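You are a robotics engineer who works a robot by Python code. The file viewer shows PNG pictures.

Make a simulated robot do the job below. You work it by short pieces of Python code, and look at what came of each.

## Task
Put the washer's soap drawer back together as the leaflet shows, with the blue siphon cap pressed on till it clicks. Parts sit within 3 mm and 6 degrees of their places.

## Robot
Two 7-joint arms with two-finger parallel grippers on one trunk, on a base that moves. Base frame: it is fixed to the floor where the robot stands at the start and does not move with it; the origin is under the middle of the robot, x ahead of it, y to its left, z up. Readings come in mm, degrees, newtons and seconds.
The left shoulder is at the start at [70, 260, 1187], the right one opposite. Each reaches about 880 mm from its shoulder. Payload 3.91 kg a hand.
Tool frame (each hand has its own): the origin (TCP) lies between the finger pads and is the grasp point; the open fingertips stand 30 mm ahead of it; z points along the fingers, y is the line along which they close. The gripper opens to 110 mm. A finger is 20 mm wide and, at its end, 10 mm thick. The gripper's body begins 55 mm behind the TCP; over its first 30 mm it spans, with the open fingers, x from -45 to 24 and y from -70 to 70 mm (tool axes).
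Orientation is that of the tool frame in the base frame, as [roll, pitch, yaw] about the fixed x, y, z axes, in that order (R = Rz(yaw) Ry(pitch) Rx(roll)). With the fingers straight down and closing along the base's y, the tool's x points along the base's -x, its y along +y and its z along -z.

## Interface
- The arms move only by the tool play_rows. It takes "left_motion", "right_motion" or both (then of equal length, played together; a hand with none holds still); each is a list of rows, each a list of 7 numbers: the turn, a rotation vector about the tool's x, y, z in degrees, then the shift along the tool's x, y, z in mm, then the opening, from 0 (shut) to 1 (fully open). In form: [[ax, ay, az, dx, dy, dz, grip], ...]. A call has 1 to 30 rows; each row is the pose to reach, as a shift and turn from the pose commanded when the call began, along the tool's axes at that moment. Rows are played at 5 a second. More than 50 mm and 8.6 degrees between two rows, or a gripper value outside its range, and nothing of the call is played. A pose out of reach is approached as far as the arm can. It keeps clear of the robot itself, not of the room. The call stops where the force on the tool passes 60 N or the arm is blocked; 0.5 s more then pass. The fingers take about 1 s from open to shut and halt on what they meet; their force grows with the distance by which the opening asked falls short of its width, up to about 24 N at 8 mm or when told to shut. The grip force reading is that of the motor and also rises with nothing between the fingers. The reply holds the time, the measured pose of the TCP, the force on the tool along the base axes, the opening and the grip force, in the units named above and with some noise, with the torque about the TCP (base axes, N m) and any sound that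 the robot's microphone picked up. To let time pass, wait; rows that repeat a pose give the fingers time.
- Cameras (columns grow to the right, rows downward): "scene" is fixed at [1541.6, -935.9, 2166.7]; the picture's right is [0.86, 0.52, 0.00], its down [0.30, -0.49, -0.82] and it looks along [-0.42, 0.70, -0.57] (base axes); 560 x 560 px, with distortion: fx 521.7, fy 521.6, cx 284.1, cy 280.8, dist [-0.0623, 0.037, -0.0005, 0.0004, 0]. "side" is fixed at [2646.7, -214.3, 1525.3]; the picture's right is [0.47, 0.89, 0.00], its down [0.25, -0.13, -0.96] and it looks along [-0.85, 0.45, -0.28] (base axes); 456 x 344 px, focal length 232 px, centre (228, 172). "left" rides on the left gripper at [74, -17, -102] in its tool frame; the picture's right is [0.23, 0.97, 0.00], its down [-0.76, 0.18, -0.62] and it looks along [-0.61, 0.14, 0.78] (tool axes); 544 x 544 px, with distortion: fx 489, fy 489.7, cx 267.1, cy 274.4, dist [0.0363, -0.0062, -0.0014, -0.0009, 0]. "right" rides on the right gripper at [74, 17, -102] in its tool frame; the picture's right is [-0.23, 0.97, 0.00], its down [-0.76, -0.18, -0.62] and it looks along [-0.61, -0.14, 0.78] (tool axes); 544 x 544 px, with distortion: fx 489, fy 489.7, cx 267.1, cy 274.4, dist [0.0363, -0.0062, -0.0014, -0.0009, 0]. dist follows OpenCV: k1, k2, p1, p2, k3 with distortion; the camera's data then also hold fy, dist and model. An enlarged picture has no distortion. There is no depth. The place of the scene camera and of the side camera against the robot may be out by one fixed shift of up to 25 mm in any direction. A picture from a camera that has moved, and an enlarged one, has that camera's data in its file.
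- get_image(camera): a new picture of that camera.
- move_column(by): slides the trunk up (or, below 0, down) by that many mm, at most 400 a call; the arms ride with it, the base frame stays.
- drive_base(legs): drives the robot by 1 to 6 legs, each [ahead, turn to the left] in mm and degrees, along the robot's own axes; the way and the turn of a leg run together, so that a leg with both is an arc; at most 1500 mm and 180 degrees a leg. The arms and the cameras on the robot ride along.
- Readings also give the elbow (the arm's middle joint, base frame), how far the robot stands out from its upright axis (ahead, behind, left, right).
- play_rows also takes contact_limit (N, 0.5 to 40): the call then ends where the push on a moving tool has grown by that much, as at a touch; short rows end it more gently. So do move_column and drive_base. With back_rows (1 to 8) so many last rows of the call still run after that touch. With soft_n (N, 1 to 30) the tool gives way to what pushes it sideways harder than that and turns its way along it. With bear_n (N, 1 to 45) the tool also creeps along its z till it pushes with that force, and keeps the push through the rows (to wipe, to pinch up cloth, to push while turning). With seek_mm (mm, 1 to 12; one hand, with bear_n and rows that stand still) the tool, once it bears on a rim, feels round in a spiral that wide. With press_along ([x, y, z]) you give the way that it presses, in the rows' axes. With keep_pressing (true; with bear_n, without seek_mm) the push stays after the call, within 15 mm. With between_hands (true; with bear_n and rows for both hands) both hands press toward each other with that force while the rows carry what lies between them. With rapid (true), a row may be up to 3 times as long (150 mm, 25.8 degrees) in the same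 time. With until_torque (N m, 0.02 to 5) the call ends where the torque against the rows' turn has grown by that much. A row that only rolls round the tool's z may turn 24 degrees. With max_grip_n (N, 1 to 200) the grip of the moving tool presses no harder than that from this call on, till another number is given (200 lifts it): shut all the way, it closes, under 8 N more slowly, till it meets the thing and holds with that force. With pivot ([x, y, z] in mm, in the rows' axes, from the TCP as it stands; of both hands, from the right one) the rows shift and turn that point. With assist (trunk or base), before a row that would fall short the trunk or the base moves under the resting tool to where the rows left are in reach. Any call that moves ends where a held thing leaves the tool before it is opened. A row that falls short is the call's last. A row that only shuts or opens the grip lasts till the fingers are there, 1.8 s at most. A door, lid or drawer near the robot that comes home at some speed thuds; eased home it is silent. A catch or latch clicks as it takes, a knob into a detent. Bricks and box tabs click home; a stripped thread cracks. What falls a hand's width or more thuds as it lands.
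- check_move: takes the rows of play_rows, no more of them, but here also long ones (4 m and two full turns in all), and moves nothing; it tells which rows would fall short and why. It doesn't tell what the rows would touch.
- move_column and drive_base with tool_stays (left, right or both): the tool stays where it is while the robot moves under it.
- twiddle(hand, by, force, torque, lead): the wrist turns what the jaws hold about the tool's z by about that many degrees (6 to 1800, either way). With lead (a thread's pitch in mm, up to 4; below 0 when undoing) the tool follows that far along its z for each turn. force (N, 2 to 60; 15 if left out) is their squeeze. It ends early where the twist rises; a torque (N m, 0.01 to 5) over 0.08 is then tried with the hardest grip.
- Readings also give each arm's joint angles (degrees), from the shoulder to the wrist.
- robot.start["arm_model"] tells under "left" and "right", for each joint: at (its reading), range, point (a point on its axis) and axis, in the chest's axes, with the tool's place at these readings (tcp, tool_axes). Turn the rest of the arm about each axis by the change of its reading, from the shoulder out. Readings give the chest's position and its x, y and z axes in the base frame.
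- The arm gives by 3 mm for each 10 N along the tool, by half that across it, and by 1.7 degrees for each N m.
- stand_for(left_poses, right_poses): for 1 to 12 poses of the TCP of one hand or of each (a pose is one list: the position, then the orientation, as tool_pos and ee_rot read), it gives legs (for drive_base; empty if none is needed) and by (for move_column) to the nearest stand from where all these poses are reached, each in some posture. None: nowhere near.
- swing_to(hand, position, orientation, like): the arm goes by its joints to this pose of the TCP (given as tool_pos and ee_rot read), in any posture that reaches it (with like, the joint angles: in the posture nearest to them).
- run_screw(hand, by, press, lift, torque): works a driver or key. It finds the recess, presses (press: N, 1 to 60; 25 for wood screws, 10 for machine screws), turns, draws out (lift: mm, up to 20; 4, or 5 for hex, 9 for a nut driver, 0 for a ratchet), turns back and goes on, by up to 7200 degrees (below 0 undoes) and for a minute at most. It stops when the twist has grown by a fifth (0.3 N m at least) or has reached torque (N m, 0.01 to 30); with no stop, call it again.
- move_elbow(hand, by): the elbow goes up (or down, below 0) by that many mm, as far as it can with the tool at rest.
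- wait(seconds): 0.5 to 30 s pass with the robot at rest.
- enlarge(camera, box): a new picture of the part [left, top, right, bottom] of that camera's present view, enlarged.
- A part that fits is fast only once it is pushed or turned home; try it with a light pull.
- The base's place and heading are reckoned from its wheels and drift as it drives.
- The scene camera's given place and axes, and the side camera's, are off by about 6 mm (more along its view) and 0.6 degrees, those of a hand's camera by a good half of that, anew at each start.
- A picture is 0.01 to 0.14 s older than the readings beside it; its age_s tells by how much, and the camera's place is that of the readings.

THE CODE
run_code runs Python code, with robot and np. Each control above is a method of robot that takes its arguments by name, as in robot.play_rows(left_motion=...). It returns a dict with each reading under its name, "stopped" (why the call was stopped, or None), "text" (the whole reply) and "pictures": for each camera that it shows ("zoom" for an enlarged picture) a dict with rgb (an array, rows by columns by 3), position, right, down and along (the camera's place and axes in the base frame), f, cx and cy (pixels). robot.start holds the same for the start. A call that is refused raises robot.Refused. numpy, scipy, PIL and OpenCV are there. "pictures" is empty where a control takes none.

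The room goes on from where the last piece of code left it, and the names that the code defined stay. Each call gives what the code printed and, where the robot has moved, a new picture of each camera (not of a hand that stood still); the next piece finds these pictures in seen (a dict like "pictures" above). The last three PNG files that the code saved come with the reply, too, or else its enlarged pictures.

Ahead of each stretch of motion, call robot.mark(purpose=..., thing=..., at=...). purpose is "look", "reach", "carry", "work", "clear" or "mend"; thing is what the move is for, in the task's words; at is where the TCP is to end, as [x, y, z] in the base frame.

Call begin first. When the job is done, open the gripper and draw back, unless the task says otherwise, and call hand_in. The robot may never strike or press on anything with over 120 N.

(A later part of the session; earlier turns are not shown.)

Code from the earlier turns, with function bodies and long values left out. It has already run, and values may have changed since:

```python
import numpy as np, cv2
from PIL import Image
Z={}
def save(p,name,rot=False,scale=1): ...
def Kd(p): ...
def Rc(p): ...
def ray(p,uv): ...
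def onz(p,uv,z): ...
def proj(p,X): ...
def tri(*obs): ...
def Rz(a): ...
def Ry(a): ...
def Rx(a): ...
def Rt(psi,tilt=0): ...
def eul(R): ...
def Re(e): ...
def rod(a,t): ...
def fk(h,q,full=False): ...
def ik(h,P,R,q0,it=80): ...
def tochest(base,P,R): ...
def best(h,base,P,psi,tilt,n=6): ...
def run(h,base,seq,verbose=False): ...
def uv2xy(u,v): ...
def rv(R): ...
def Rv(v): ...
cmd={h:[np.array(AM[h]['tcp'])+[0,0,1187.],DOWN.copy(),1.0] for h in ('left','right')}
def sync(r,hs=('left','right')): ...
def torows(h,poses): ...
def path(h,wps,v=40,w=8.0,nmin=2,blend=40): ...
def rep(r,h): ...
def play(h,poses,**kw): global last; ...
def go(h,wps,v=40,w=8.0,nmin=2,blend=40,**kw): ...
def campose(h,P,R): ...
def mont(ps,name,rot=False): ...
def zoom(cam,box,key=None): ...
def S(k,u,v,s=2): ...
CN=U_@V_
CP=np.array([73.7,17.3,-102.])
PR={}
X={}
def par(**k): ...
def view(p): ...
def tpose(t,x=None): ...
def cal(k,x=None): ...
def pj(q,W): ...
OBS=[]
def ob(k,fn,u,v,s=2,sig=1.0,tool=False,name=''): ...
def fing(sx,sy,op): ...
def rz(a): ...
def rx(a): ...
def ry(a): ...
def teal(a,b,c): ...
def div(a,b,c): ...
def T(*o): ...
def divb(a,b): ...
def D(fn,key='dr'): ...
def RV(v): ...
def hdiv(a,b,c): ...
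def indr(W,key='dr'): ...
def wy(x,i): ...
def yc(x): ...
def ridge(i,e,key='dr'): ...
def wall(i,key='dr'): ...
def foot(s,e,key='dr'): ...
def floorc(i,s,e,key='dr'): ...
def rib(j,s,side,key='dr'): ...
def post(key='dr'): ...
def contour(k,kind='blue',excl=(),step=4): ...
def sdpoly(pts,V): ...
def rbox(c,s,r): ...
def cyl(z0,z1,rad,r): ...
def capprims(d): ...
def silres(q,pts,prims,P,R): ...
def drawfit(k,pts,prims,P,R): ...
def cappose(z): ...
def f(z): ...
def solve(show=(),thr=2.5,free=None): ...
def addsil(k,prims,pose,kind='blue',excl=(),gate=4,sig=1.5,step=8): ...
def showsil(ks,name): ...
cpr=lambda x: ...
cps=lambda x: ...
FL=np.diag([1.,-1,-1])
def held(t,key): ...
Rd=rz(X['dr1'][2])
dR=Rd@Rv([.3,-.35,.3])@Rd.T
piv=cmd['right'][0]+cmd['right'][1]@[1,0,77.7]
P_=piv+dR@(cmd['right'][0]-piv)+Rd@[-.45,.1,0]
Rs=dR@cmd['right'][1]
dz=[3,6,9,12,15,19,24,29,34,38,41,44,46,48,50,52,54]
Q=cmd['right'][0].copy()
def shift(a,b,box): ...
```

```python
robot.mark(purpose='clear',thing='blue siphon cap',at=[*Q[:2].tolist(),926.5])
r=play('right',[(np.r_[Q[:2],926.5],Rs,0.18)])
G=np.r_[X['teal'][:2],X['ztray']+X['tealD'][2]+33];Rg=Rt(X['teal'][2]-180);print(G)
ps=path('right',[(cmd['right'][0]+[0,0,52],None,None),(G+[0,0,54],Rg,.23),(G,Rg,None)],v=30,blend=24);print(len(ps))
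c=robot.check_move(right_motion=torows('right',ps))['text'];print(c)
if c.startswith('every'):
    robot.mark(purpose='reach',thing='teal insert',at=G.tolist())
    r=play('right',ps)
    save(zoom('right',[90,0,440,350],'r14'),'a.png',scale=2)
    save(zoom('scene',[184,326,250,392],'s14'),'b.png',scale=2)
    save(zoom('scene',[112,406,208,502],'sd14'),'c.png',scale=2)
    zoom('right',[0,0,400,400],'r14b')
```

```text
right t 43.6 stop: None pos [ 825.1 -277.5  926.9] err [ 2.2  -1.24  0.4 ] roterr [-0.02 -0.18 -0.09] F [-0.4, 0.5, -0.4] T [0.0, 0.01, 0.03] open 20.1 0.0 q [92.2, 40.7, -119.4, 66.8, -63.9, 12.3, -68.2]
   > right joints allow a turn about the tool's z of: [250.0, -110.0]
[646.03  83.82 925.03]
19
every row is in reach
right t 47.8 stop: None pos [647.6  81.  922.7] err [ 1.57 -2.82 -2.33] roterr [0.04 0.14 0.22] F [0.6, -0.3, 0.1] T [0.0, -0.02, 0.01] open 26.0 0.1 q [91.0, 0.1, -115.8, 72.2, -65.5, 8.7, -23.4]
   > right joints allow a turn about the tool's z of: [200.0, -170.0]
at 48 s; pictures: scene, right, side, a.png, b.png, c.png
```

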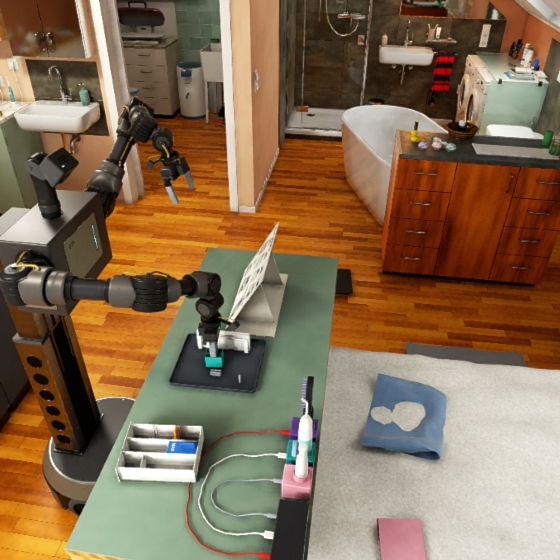

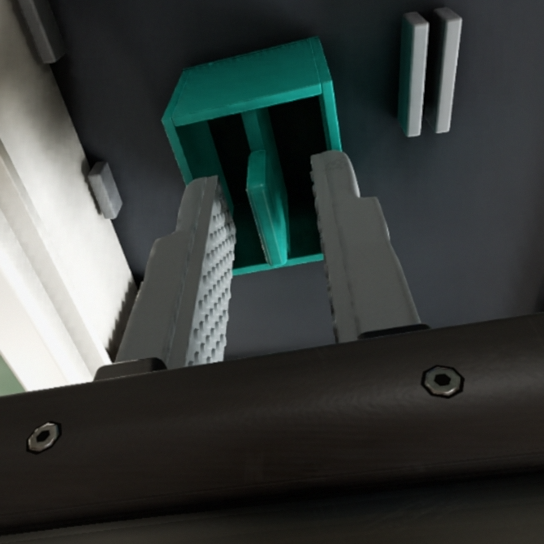

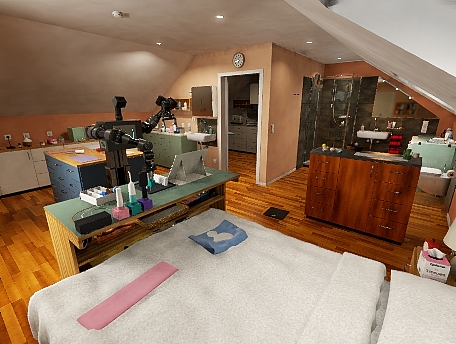

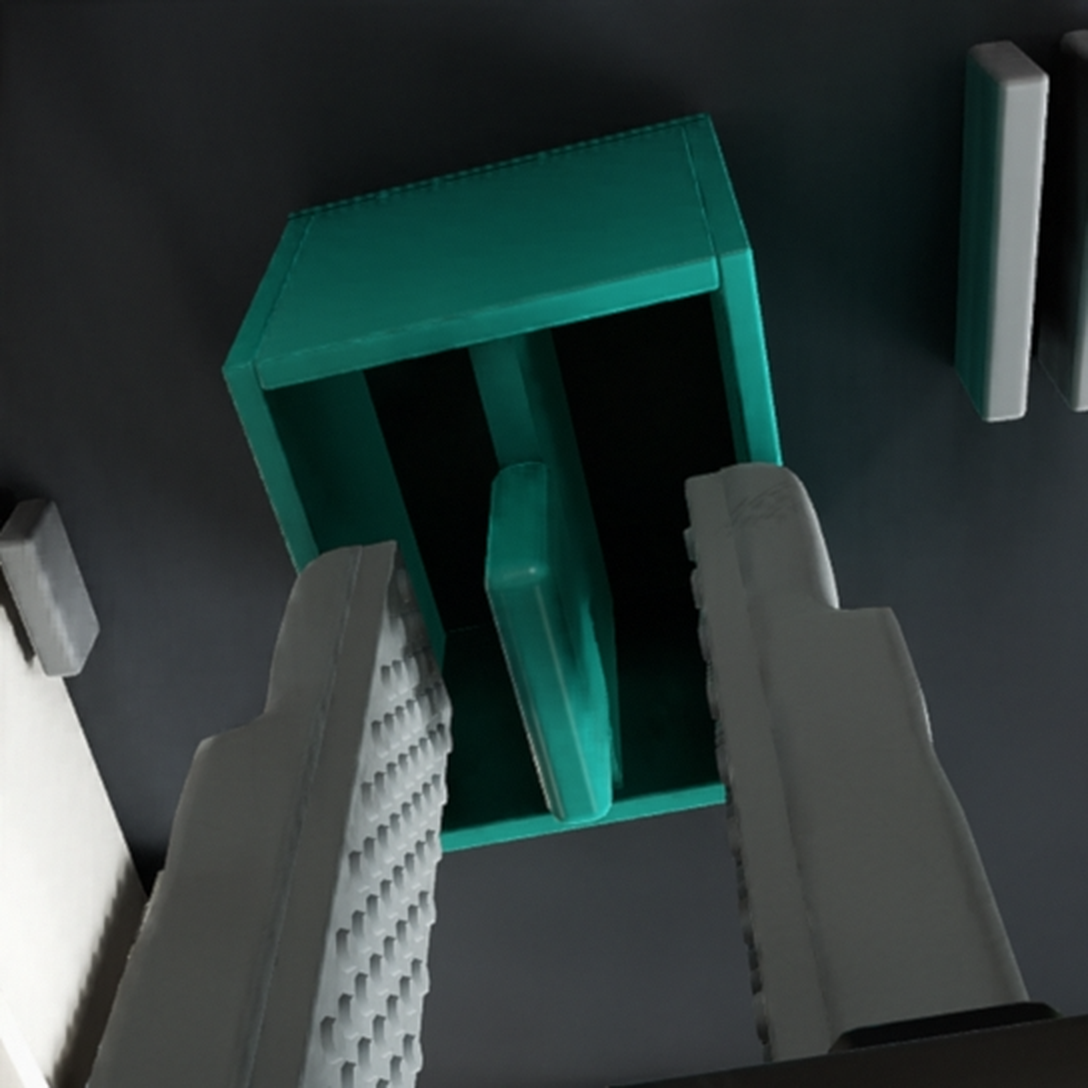

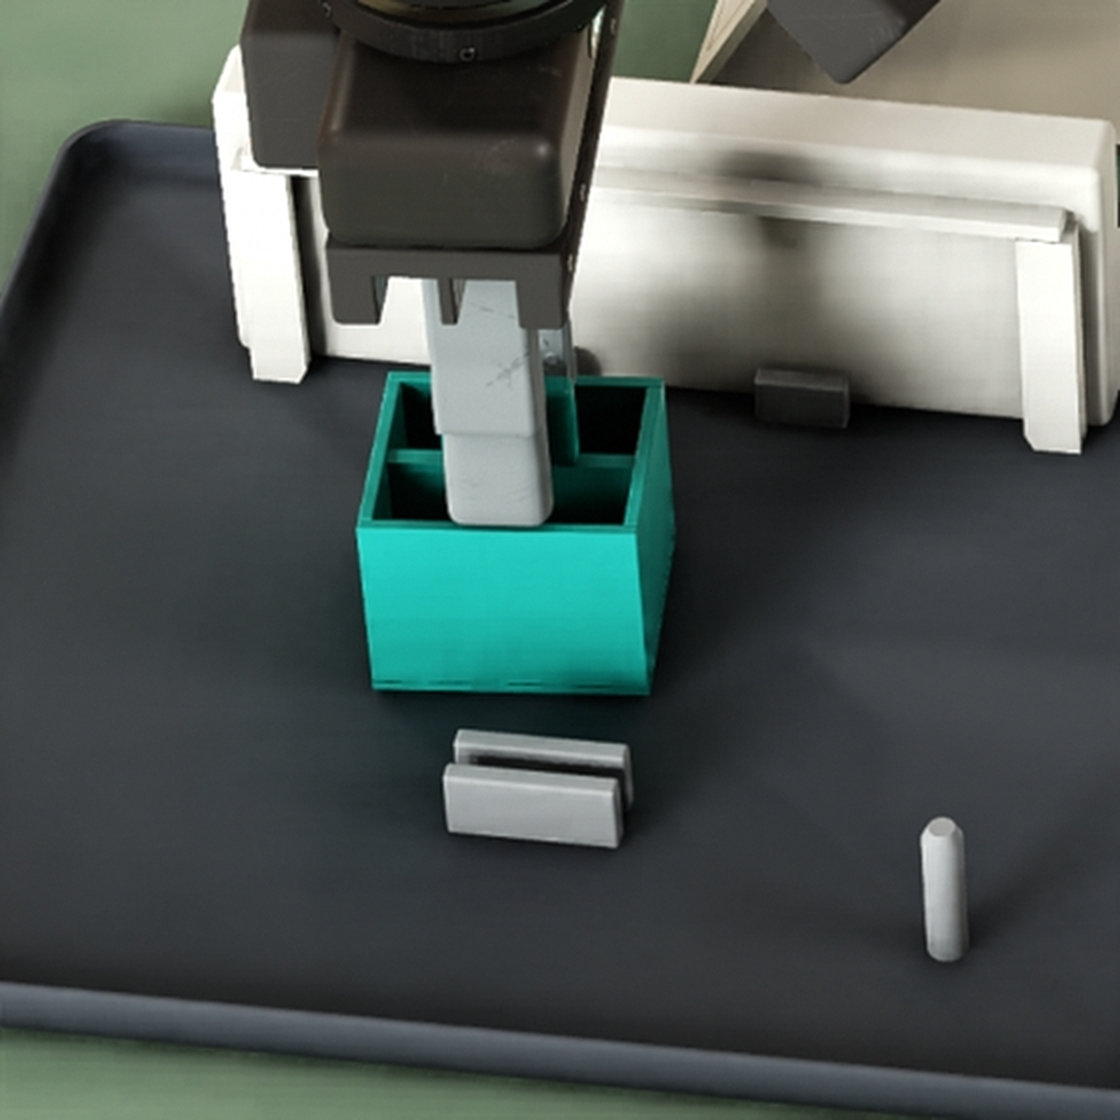

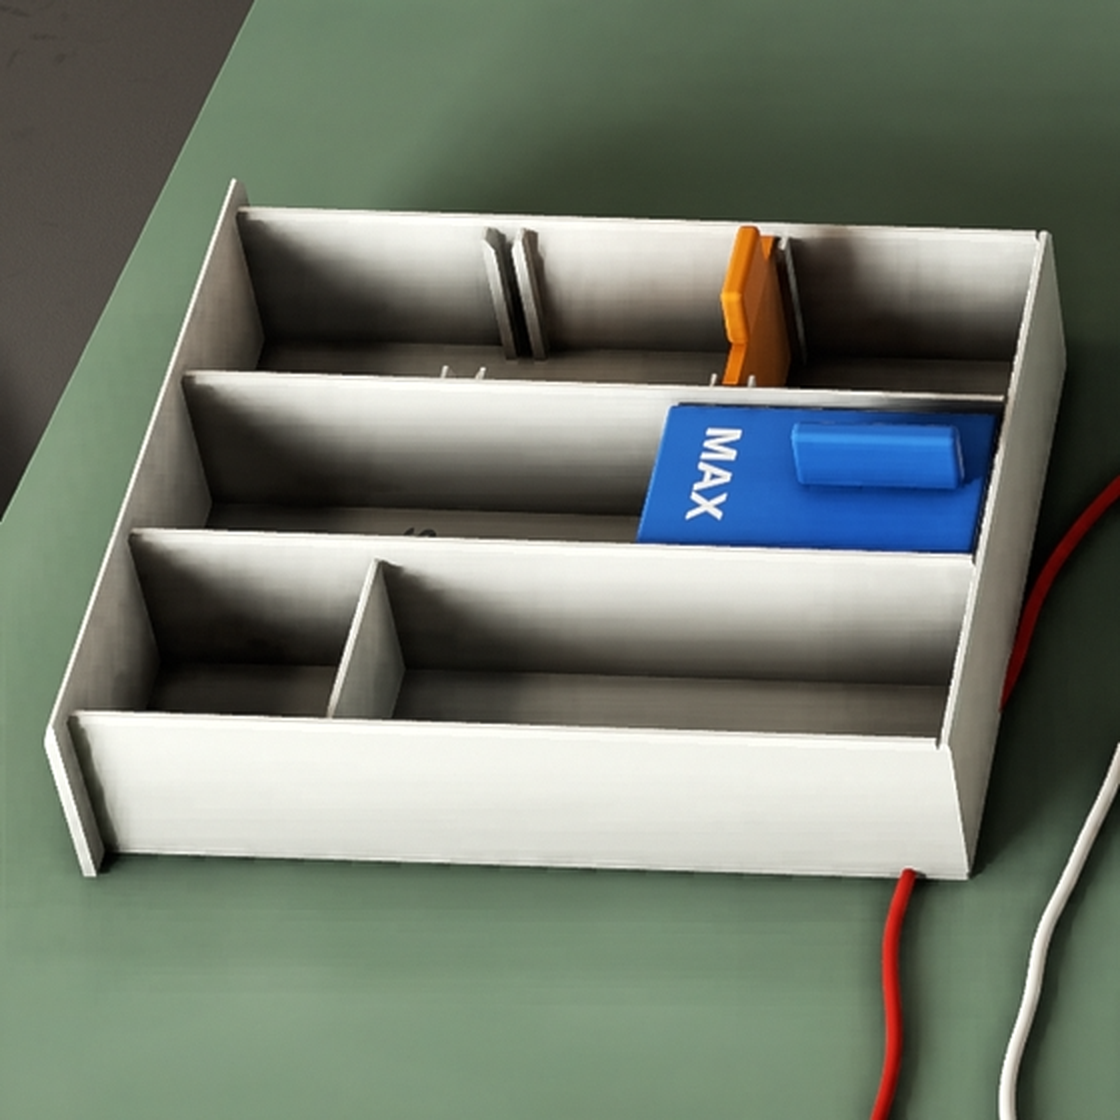

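```python
def camtool(p):
    R=Rc(p).T@CN;return p['position']-R@CP,R
print(camtool(Z['r14'])[0]-cmd['right'][0])
off=np.array([1.5,-1.3,-1.2]);cmd['right'][0]=cmd['right'][0]+off
for k in ('r14','s14','sd14','r14b'): Z[k]['cmd'][0]=cmd['right'][0].copy()
t14=view(Z['r14']);PR[f'vp{t14}'][1][:]=.7
for a,b,c,u,v in [(1,-1,1,752,249),(1,1,1,222,370),(1,-1,0,709,113),(1,1,0,289,214)]: ob('r14',teal(a,b,c),u,v)
for u,v in [(445,852),(724,802)]: ob('r14',lambda x:[teal(-1,1,1)(x),teal(-1,-1,1)(x)],u,v)
for a,b,c,u,v in [(-1,-1,1,356,527),(1,-1,1,637,531),(-1,-1,0,372,690),(1,-1,0,650,695),(-1,1,1,388,372),(1,1,1,664,379)]: ob('s14',teal(a,b,c),u,v)
par(dr2=(X['dr1'],[2,2,.5]))
sh={e:shift('sd','sd14',b)*2 for e,b in enumerate(([15,330,70,445],[455,350,500,420]))};print(sh)
for i,f_,b in [(1.5,(243,207),(1040,231)),(.5,(188,370),(1005,396)),(-.5,(134,529),(975,555)),(-1.5,(74,710),(940,739))]:
    ob('sd14',ridge(i,0,'dr2'),*(f_+sh[0]),sig=1.);ob('sd14',ridge(i,1,'dr2'),*(b+sh[1]),sig=1.)
solve(['dr2','teal','tealD','xp','drt','hpk'])
P,R=tpose(t14);print('tool-cmd',P-cmd['right'][0],'teal top in tool',R.T@(teal(0,0,1)(X)-P),rv(R@Rt(X['teal'][2]-180).T))
```

```text
[ 1.87  0.35 -1.77]
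{0: array([-3.21,  2.05]), 1: array([-2.88,  1.5 ])}
rms 0.53 []
sil [('st', 0.32), ('r2', 0.18), ('r4b', 0.26), ('r8', 0.15), ('s8', 0.36), ('r10', 0.4), ('s10', 0.15)]
dr2 [ 654.56 -367.14   28.27] +- [0.44 0.46 0.11]
teal [646.12  83.68  28.76] +- [0.28 0.29 0.11]
tealD [57.64 47.34 45.8 ] +- [0.15 0.14 0.24]
xp [61.18] +- [0.42]
drt [3.14] +- [0.31]
hpk [48.29] +- [1.04]
tool-cmd [-0.6   0.47 -0.37] teal top in tool [-0.33 -0.97 31.38] [0.01 0.08 0.14]
at 48 s; pictures: none, as the robot has not moved
```

```python
G2=cmd['right'][0]+Rg@[-.3,-.9,0]
robot.mark(purpose='reach',thing='teal insert',at=G2.tolist())
r=play('right',[(G2,Rg,0.)])
zoom('right',[90,0,440,350],'r15')
if 3<r['right_opening']<8 and not r['stopped']:
    Rs=Rt(X['dr2'][2]-180);Hs=D(lambda x:[29.85,-yc(x),0],'dr2')(X);Hs[2]=985
    ps=path('right',[(G2+[0,0,80],None,None),(Hs+[0,0,28],Rs,None),(Hs,Rs,None)],v=32,blend=25);print(len(ps))
    c=robot.check_move(right_motion=torows('right',ps))['text'];print(c)
    if c.startswith('every'):
        robot.mark(purpose='carry',thing='teal insert',at=Hs.tolist())
        r=play('right',ps)
        save(zoom('right',[90,0,440,350],'r16'),'a.png',scale=2)
        save(zoom('scene',[106,400,206,500],'s16'),'b.png',scale=2)
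        save(zoom('right',[0,0,400,400],'r16b'),'c.png',scale=2)
```

```text
right t 48.6 stop: None pos [646.7  83.1 923.7] err [-0.13 -0.06 -0.13] roterr [0.04 0.14 0.22] F [-0.2, -0.9, 0.5] T [0.01, -0.03, 0.01] open 5.0 24.0 q [91.0, -0.1, -115.7, 72.0, -65.6, 8.8, -23.4]
   > right joints allow a turn about the tool's z of: [200.0, -170.0]
21
every row is in reach
right t 53.2 stop: None pos [ 704.5 -397.2  984.9] err [-0.06 -0.12 -0.1 ] roterr [-0.13 -0.18  0.23] F [-1.2, -0.6, -0.2] T [0.02, -0.02, -0.03] open 5.0 23.8 q [108.7, 67.9, -124.3, 103.2, -72.1, 2.8, -63.1]
   > right joints allow a turn about the tool's z of: [230.0, -110.0]
at 53 s; pictures: scene, right, side, a.png, b.png, c.png
```

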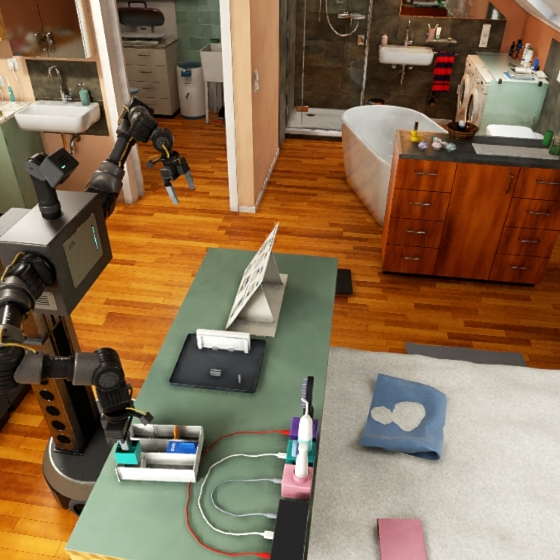

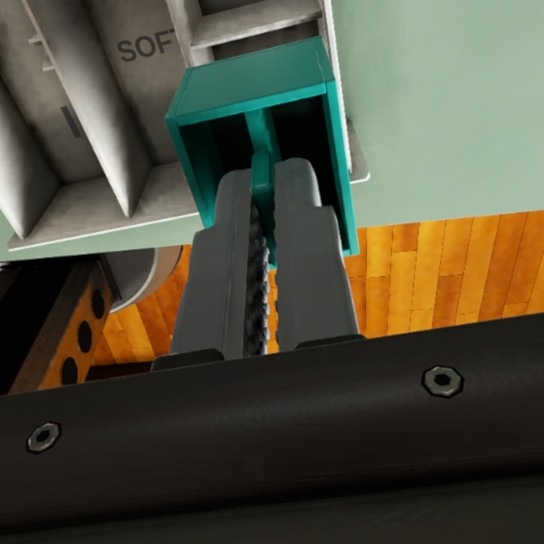

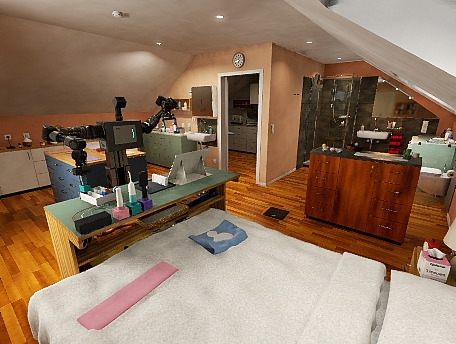

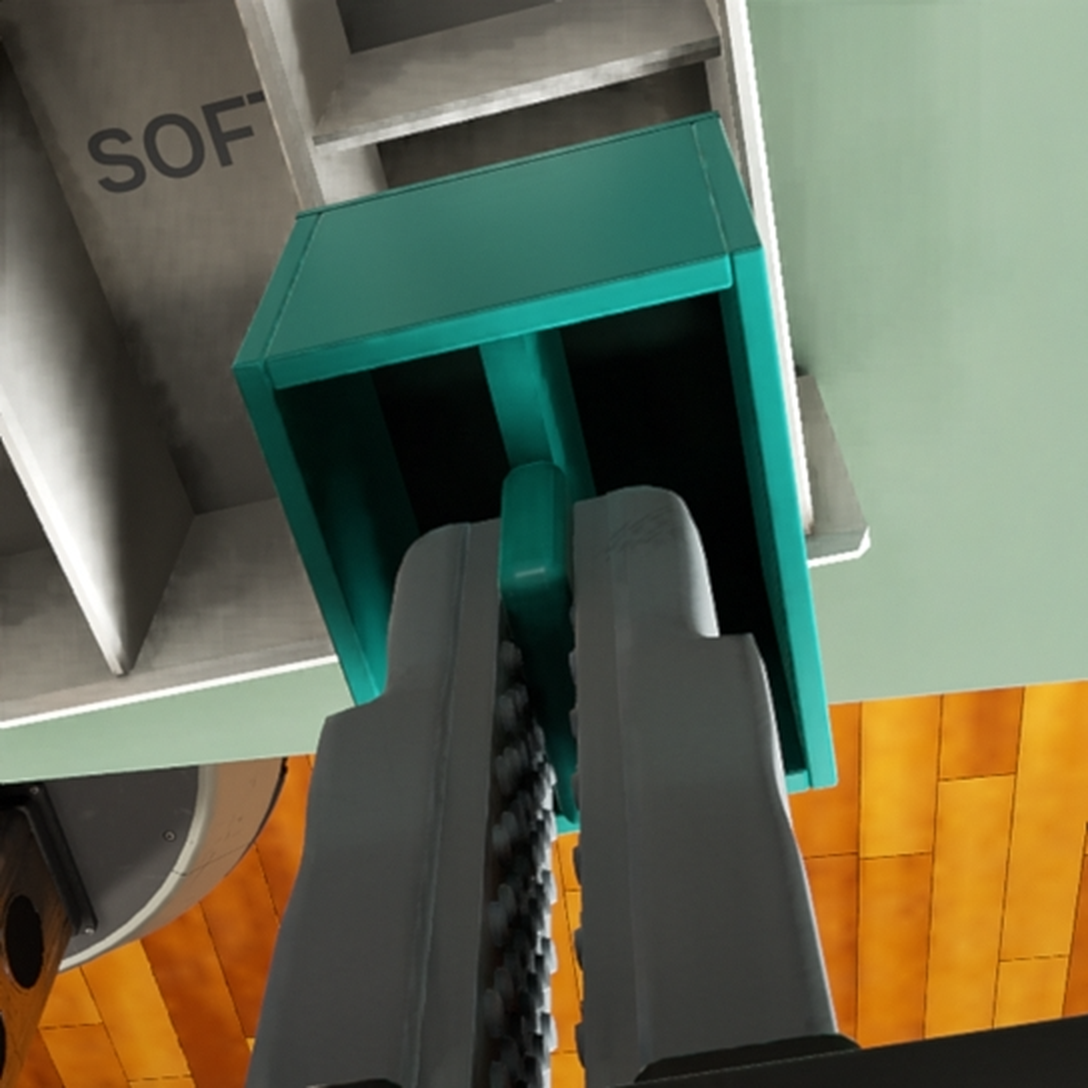

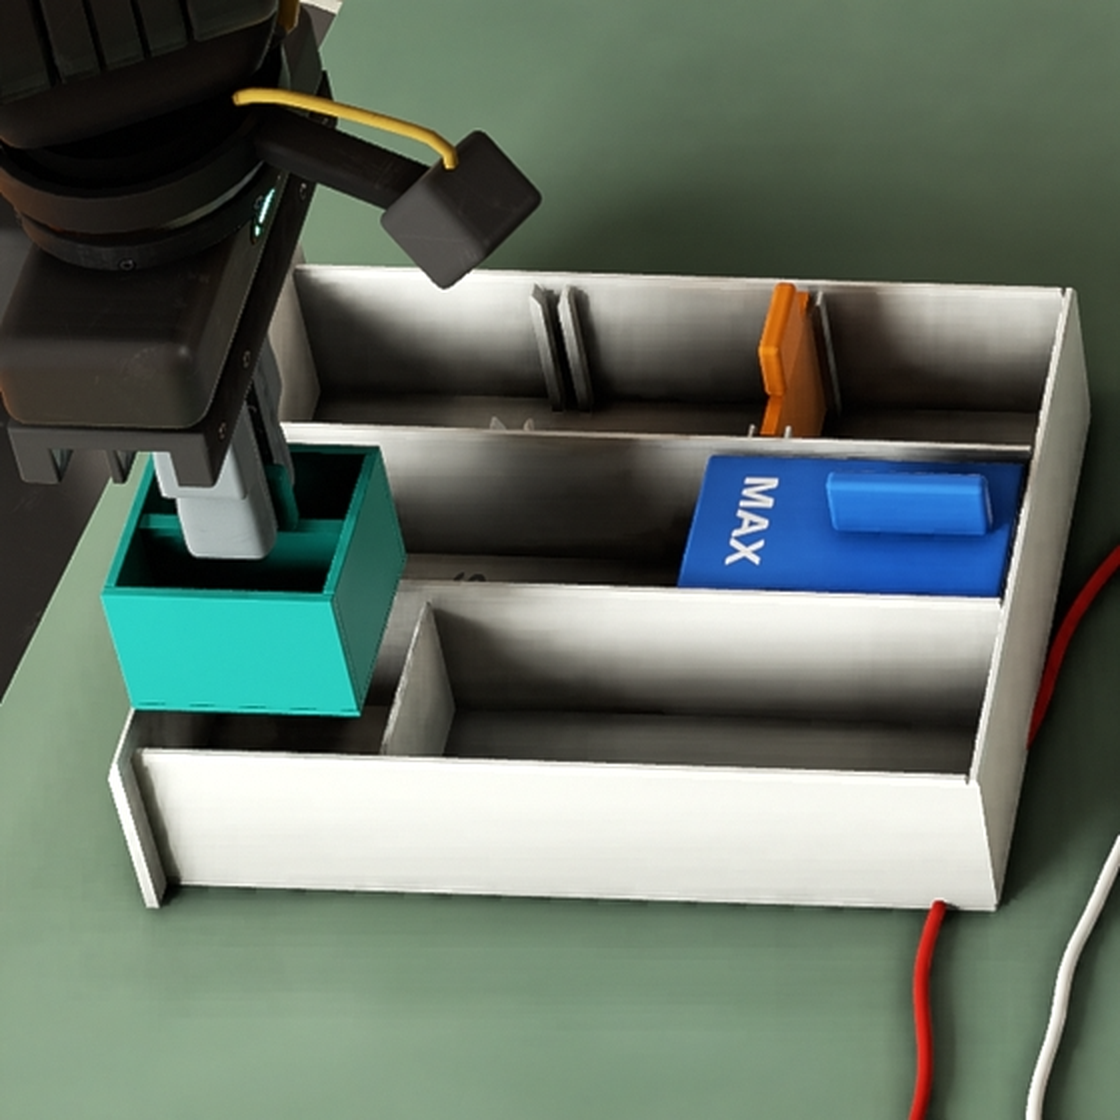

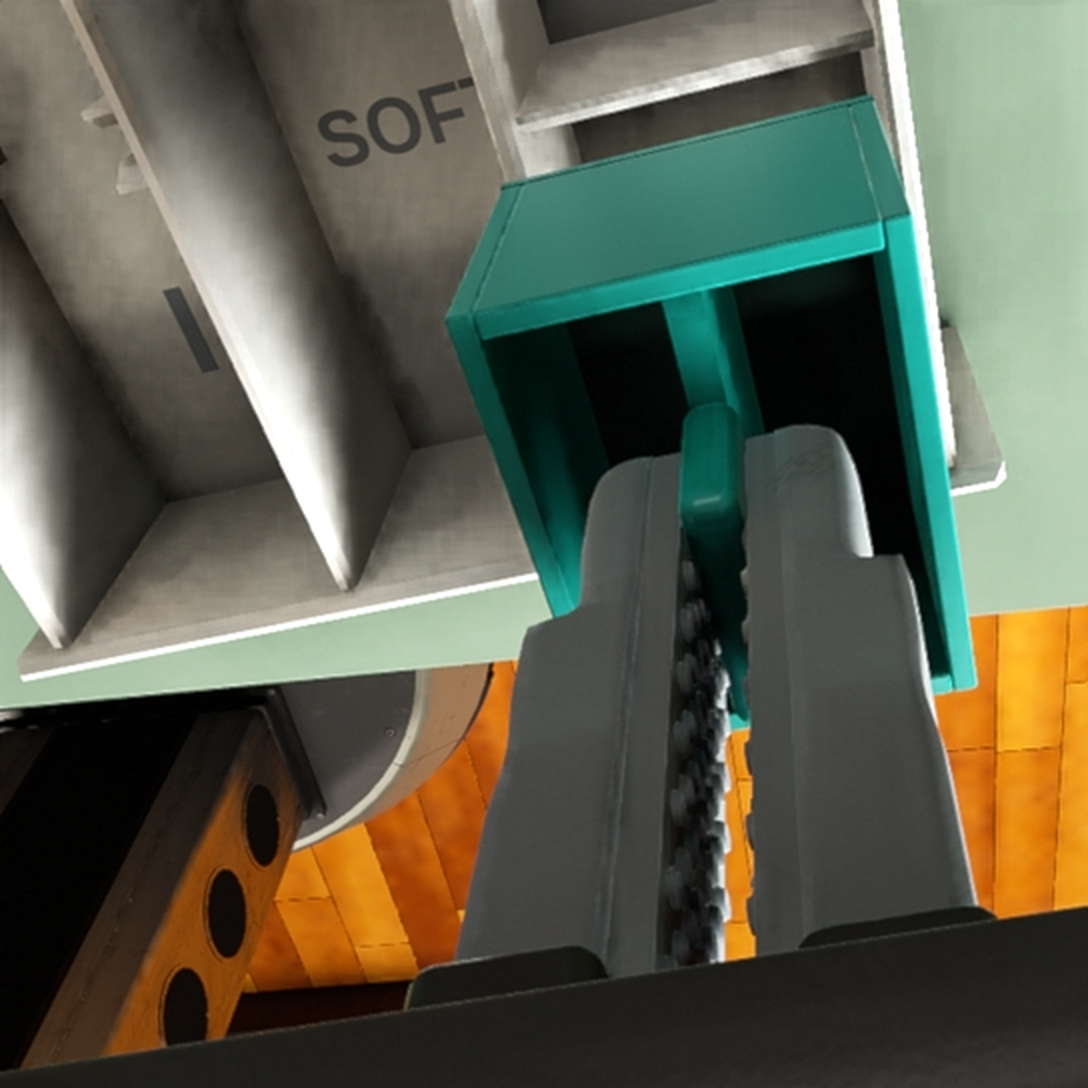

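```python
t16=view(Z['r16']);PR[f'vp{t16}'][1][:]=.7
par(hteal=([0,0,31.4],.6),htealr=([0,0,0],.6),ft=(3.5,1),fhw=(86,3),fH=(57,3),fch=(1.5,1),frx=(-1.75,1))
def hteal(a,b,c): return lambda x:x['hteal']+RV(x['htealr'])@FL@(x['tealD']*[a/2,b/2,c-1])
for a,b,c,u,v in [(1,-1,1,763,247),(1,1,1,232,369),(1,-1,0,718,112),(1,1,0,297,214),(-1,-1,1,837,785)]: ob('r16',hteal(a,b,c),u,v,tool=True)
for a,b,c,u,v in [(-1,-1,1,102,590),(1,-1,1,333,596),(-1,-1,0,133,709),(1,-1,0,360,716),(1,1,1,381,447),(1,1,0,406,566)]: ob('s16',hteal(a,b,c),u,v,tool=True,sig=.7)
ob('r16',ridge(.5,0,'dr2'),121,674);ob('r16',ridge(-1.5,0,'dr2'),809,533,sig=1.5);ob('r16',wall(-1.5,'dr2'),743,0,sig=1.5)
ob('r16b',ridge(1.5,0,'dr2'),58,648);ob('r16b',wall(.5,'dr2'),66,0,sig=1.5)
ob('r16',floorc(.5,-1,0,'dr2'),195,516);ob('r16b',floorc(1.5,-1,0,'dr2'),166,502)
pk=D(lambda x:[[x['xp'][0],0,x['hpk'][0]],[x['xp'][0],-70,x['hpk'][0]]],'dr2')
ob('r16',pk,318,149,sig=1.5);ob('r16',pk,718,50,sig=1.5)
ob('r16',D(lambda x:[x['xp'][0]+x['drt'][0]/2,-x['yi'][0]-x['drt'][0]/2,x['zf'][0]],'dr2'),351,53)
ob('s16',D(lambda x:[x['xp'][0]+x['drt'][0]/2,-x['yi'][0]-x['drt'][0]/2,x['zf'][0]],'dr2'),455,709)
ob('s16',ridge(-1.5,0,'dr2'),134,749);ob('s16',ridge(1.5,0,'dr2'),296,265)
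def ftop(s,key): return D(lambda x:[x['frx'][0],s*(x['fhw'][0]-x['fch'][0]),x['fH'][0]],key)
def fbot(s,e,key): return D(lambda x:[-e*x['ft'][0],s*x['fhw'][0],0],key)
ob('r16',ftop(-1,'dr2'),859,555);ob('r16b',ftop(1,'dr2'),22,678);ob('r16',fbot(-1,0,'dr2'),813,375)
ob('sd14',ftop(1,'dr2'),233,179);ob('sd14',ftop(-1,'dr2'),46,736,sig=1.5);ob('sd14',fbot(-1,1,'dr2'),82,877);ob('sd14',fbot(-1,0,'dr2'),96,877)
ob('r2d',ftop(1,'dr'),160,213,sig=1.5);ob('r2d',fbot(1,1,'dr'),265,82);ob('r2d',fbot(1,0,'dr'),274,94)
solve(['dr2','hteal','htealr','xp','drt','hpk','zf','zt','ft','fhw','fH','fch','frx'])
P,R=tpose(t16);print('tool-cmd',P-cmd['right'][0],rv(R@cmd['right'][1].T))
for a,b in [(1,1),(1,-1),(-1,1),(-1,-1)]: print(indr(P+R@hteal(a,b,0)(X),'dr2'))
print('pocket x',0,X['xp']-X['drt']/2,'y',-X['yi']-X['drt']/2,-X['yo']+X['drt']/2,'rot',rv(rz(X['dr2'][2]).T@R@RV(X['htealr'])@FL))
```

```text
rms 0.72 [('s16(102,590)', [-0.2, 3.5]), ('s16(333,596)', [-0.2, 4.3]), ('s16(406,566)', [0.8, -5.3]), ('r16(743,0)', [2.9, 0.0]), ('r2d(274,94)', [1.3, 2.6])]
sil [('st', 0.32), ('r2', 0.16), ('r4b', 0.26), ('r8', 0.14), ('s8', 0.36), ('r10', 0.46), ('s10', 0.16)]
dr2 [ 654.42 -367.57   28.22] +- [0.37 0.4  0.09]
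hteal [-0.29 -0.04 31.  ] +- [0.2  0.14 0.4 ]
htealr [-0.4  -0.2  -0.02] +- [0.28 0.19 0.17]
xp [61.] +- [0.26]
drt [3.26] +- [0.26]
hpk [47.82] +- [0.72]
zf [3.62] +- [0.52]
zt [841.74] +- [0.59]
ft [3.99] +- [0.34]
fhw [84.78] +- [0.31]
fH [57.79] +- [0.61]
fch [1.5] +- [0.37]
frx [-2.55] +- [0.29]
tool-cmd [-0.56  1.21  0.22] [-0.07 -0.1   0.15]
[ 58.65 -25.04  66.29]
[ 58.83 -72.34  66.7 ]
[  1.04 -25.26  66.43]
[  1.23 -72.57  66.85]
pocket x 0 [59.38] y [-25.5] [-74.74] rot [-0.51  0.14  0.23]
at 53 s; pictures: none, as the robot has not moved
```

```python
def overlay(k,segs,name,s=2,col=(255,0,0)):
    q=cal(k);im=np.array(Image.fromarray(Z[k]['rgb'].astype(np.uint8)).resize((Z[k]['rgb'].shape[1]*s,Z[k]['rgb'].shape[0]*s),Image.LANCZOS))
    for W in segs:
        uv=(pj(q,np.array(W))+.5)*s-.5
        if len(uv)==1: cv2.circle(im,tuple((uv[0]*16).round().astype(int).tolist()),5*16,col,1,cv2.LINE_AA,4)
        else: cv2.polylines(im,[(uv*16).round().astype(np.int32)],False,col,1,cv2.LINE_AA,4)
    Image.fromarray(im).save(name)
zoom('scene',[108,438,156,486],'s16z');zoom('right',[165,0,385,220],'r16z')
segs=[[P+R@hteal(a,b,c)(X)] for a in(1,-1) for b in(1,-1) for c in(0,1)]+[wall(-.5,'dr2')(X)[[0]].tolist()+[D(lambda x:[70,-x['yi'][0],x['drH'][0]],'dr2')(X)],wall(-1.5,'dr2')(X)[[0]].tolist()+[D(lambda x:[70,-x['yo'][0],x['drH'][0]],'dr2')(X)],pk(X)]
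overlay('s16z',segs,'a.png');overlay('r16z',segs,'b.png')
```

```text
at 53 s; pictures: a.png, b.png
```

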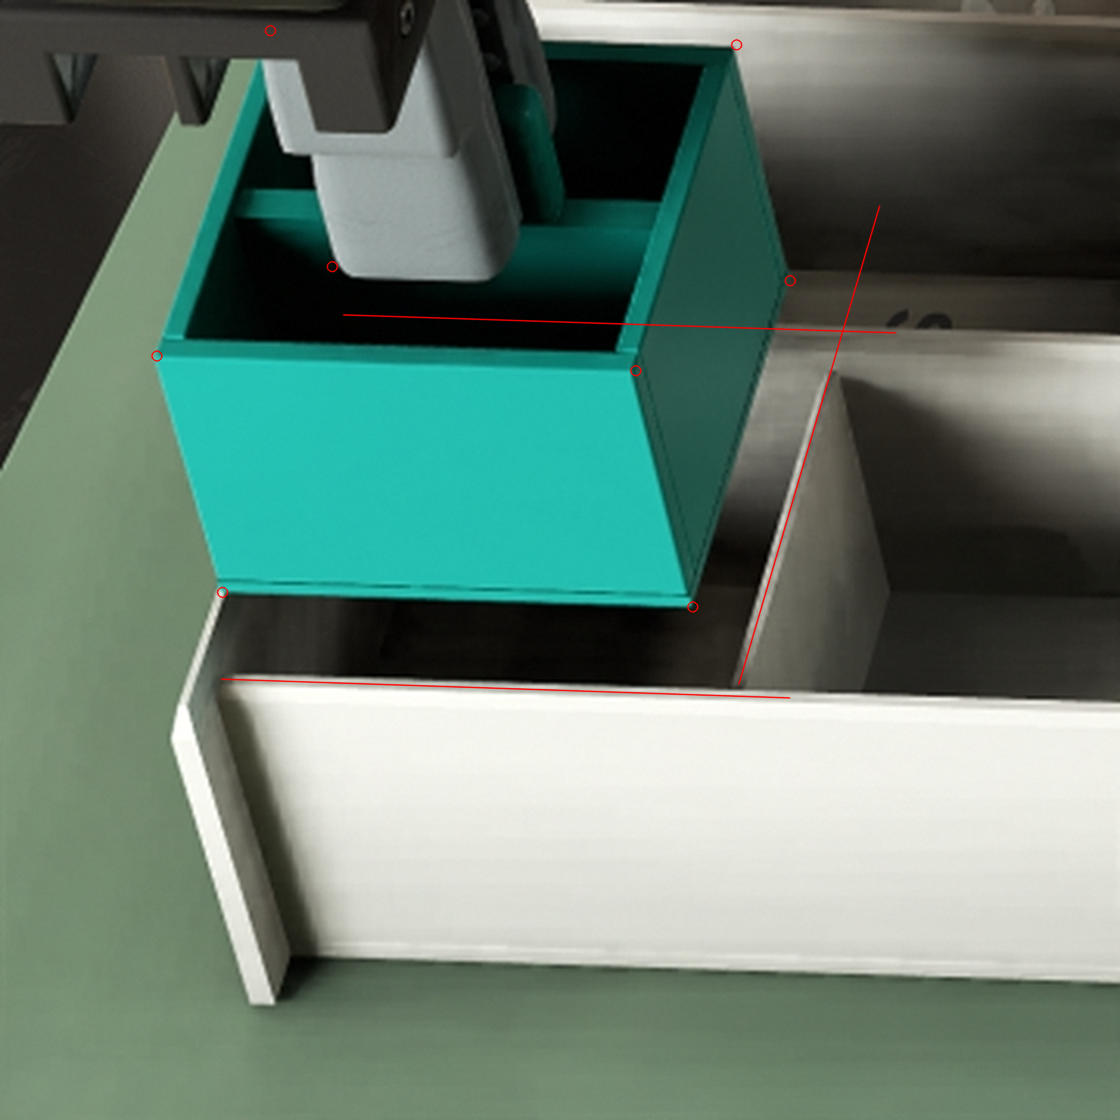

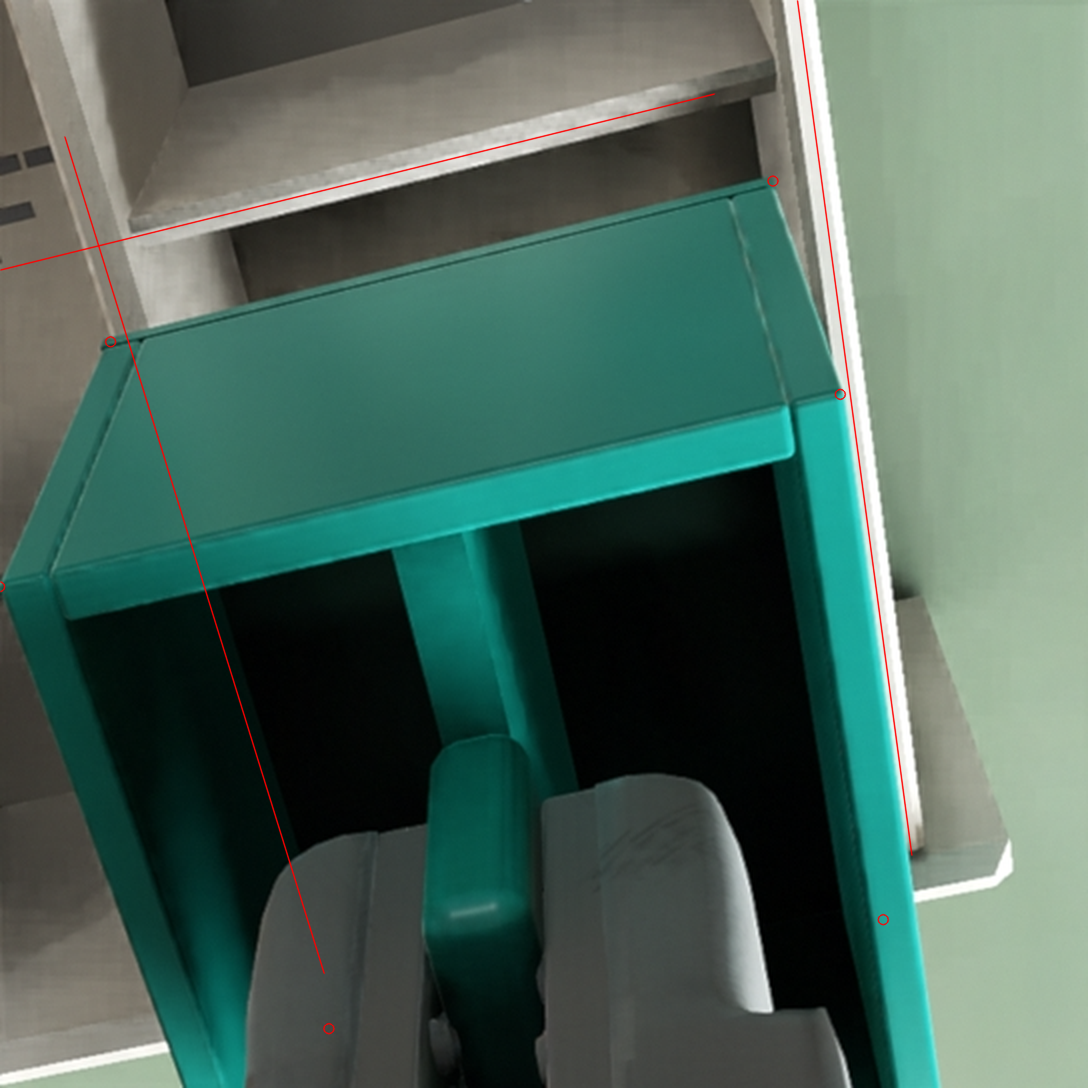

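```python
OBS[:]=[o for o in OBS if o['name'] not in('s16(102,590)','s16(333,596)','s16(406,566)','r16(743,0)')]
Rd=rz(X['dr2'][2]);dR=Rd@Rv([.4,-.1,-.2])@Rd.T
piv=cmd['right'][0]+cmd['right'][1]@[0,0,77]
P_=piv+dR@(cmd['right'][0]-piv)+Rd@[-.2,-1.35,0];Rs=dR@cmd['right'][1]
robot.mark(purpose='carry',thing='teal insert',at=(P_-[0,0,63]).tolist())
dz=[3,7,11,15,19,23,28,33,38,43,48,53,57,60,62,63.3]
r=play('right',[(P_-[0,0,d],Rs,0.) for d in dz],contact_limit=5)
save(zoom('right',[90,0,440,350],'r17'),'a.png',scale=2)
save(zoom('scene',[106,400,206,500],'s17'),'b.png',scale=2)
save(zoom('scene',[192,312,256,376],'sp17'),'c.png',scale=2)
```

```text
right t 57.1 stop: stopped in row 16 (right hand): the force on the tool changed by as much as was asked; the commanded pose now lies on the row's line, as far along as the tool got pos [ 704.6 -397.3  922.4] err [0. 0. 0.] roterr [0. 0. 0.] F [0.9, -0.8, 0.9] T [-0.03, 0.02, 0.0] open 5.0 23.8 q [97.3, 66.8, -122.2, 98.8, -64.3, -0.7, -65.3]
   > right joints allow a turn about the tool's z of: [240.0, -110.0]
   > stopped in row 16 (right hand): the force on the tool changed by as much as was asked; the commanded pose now lies on the row's line, as far along as the tool got
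at 57 s; pictures: scene, right, side, a.png, b.png, c.png
```

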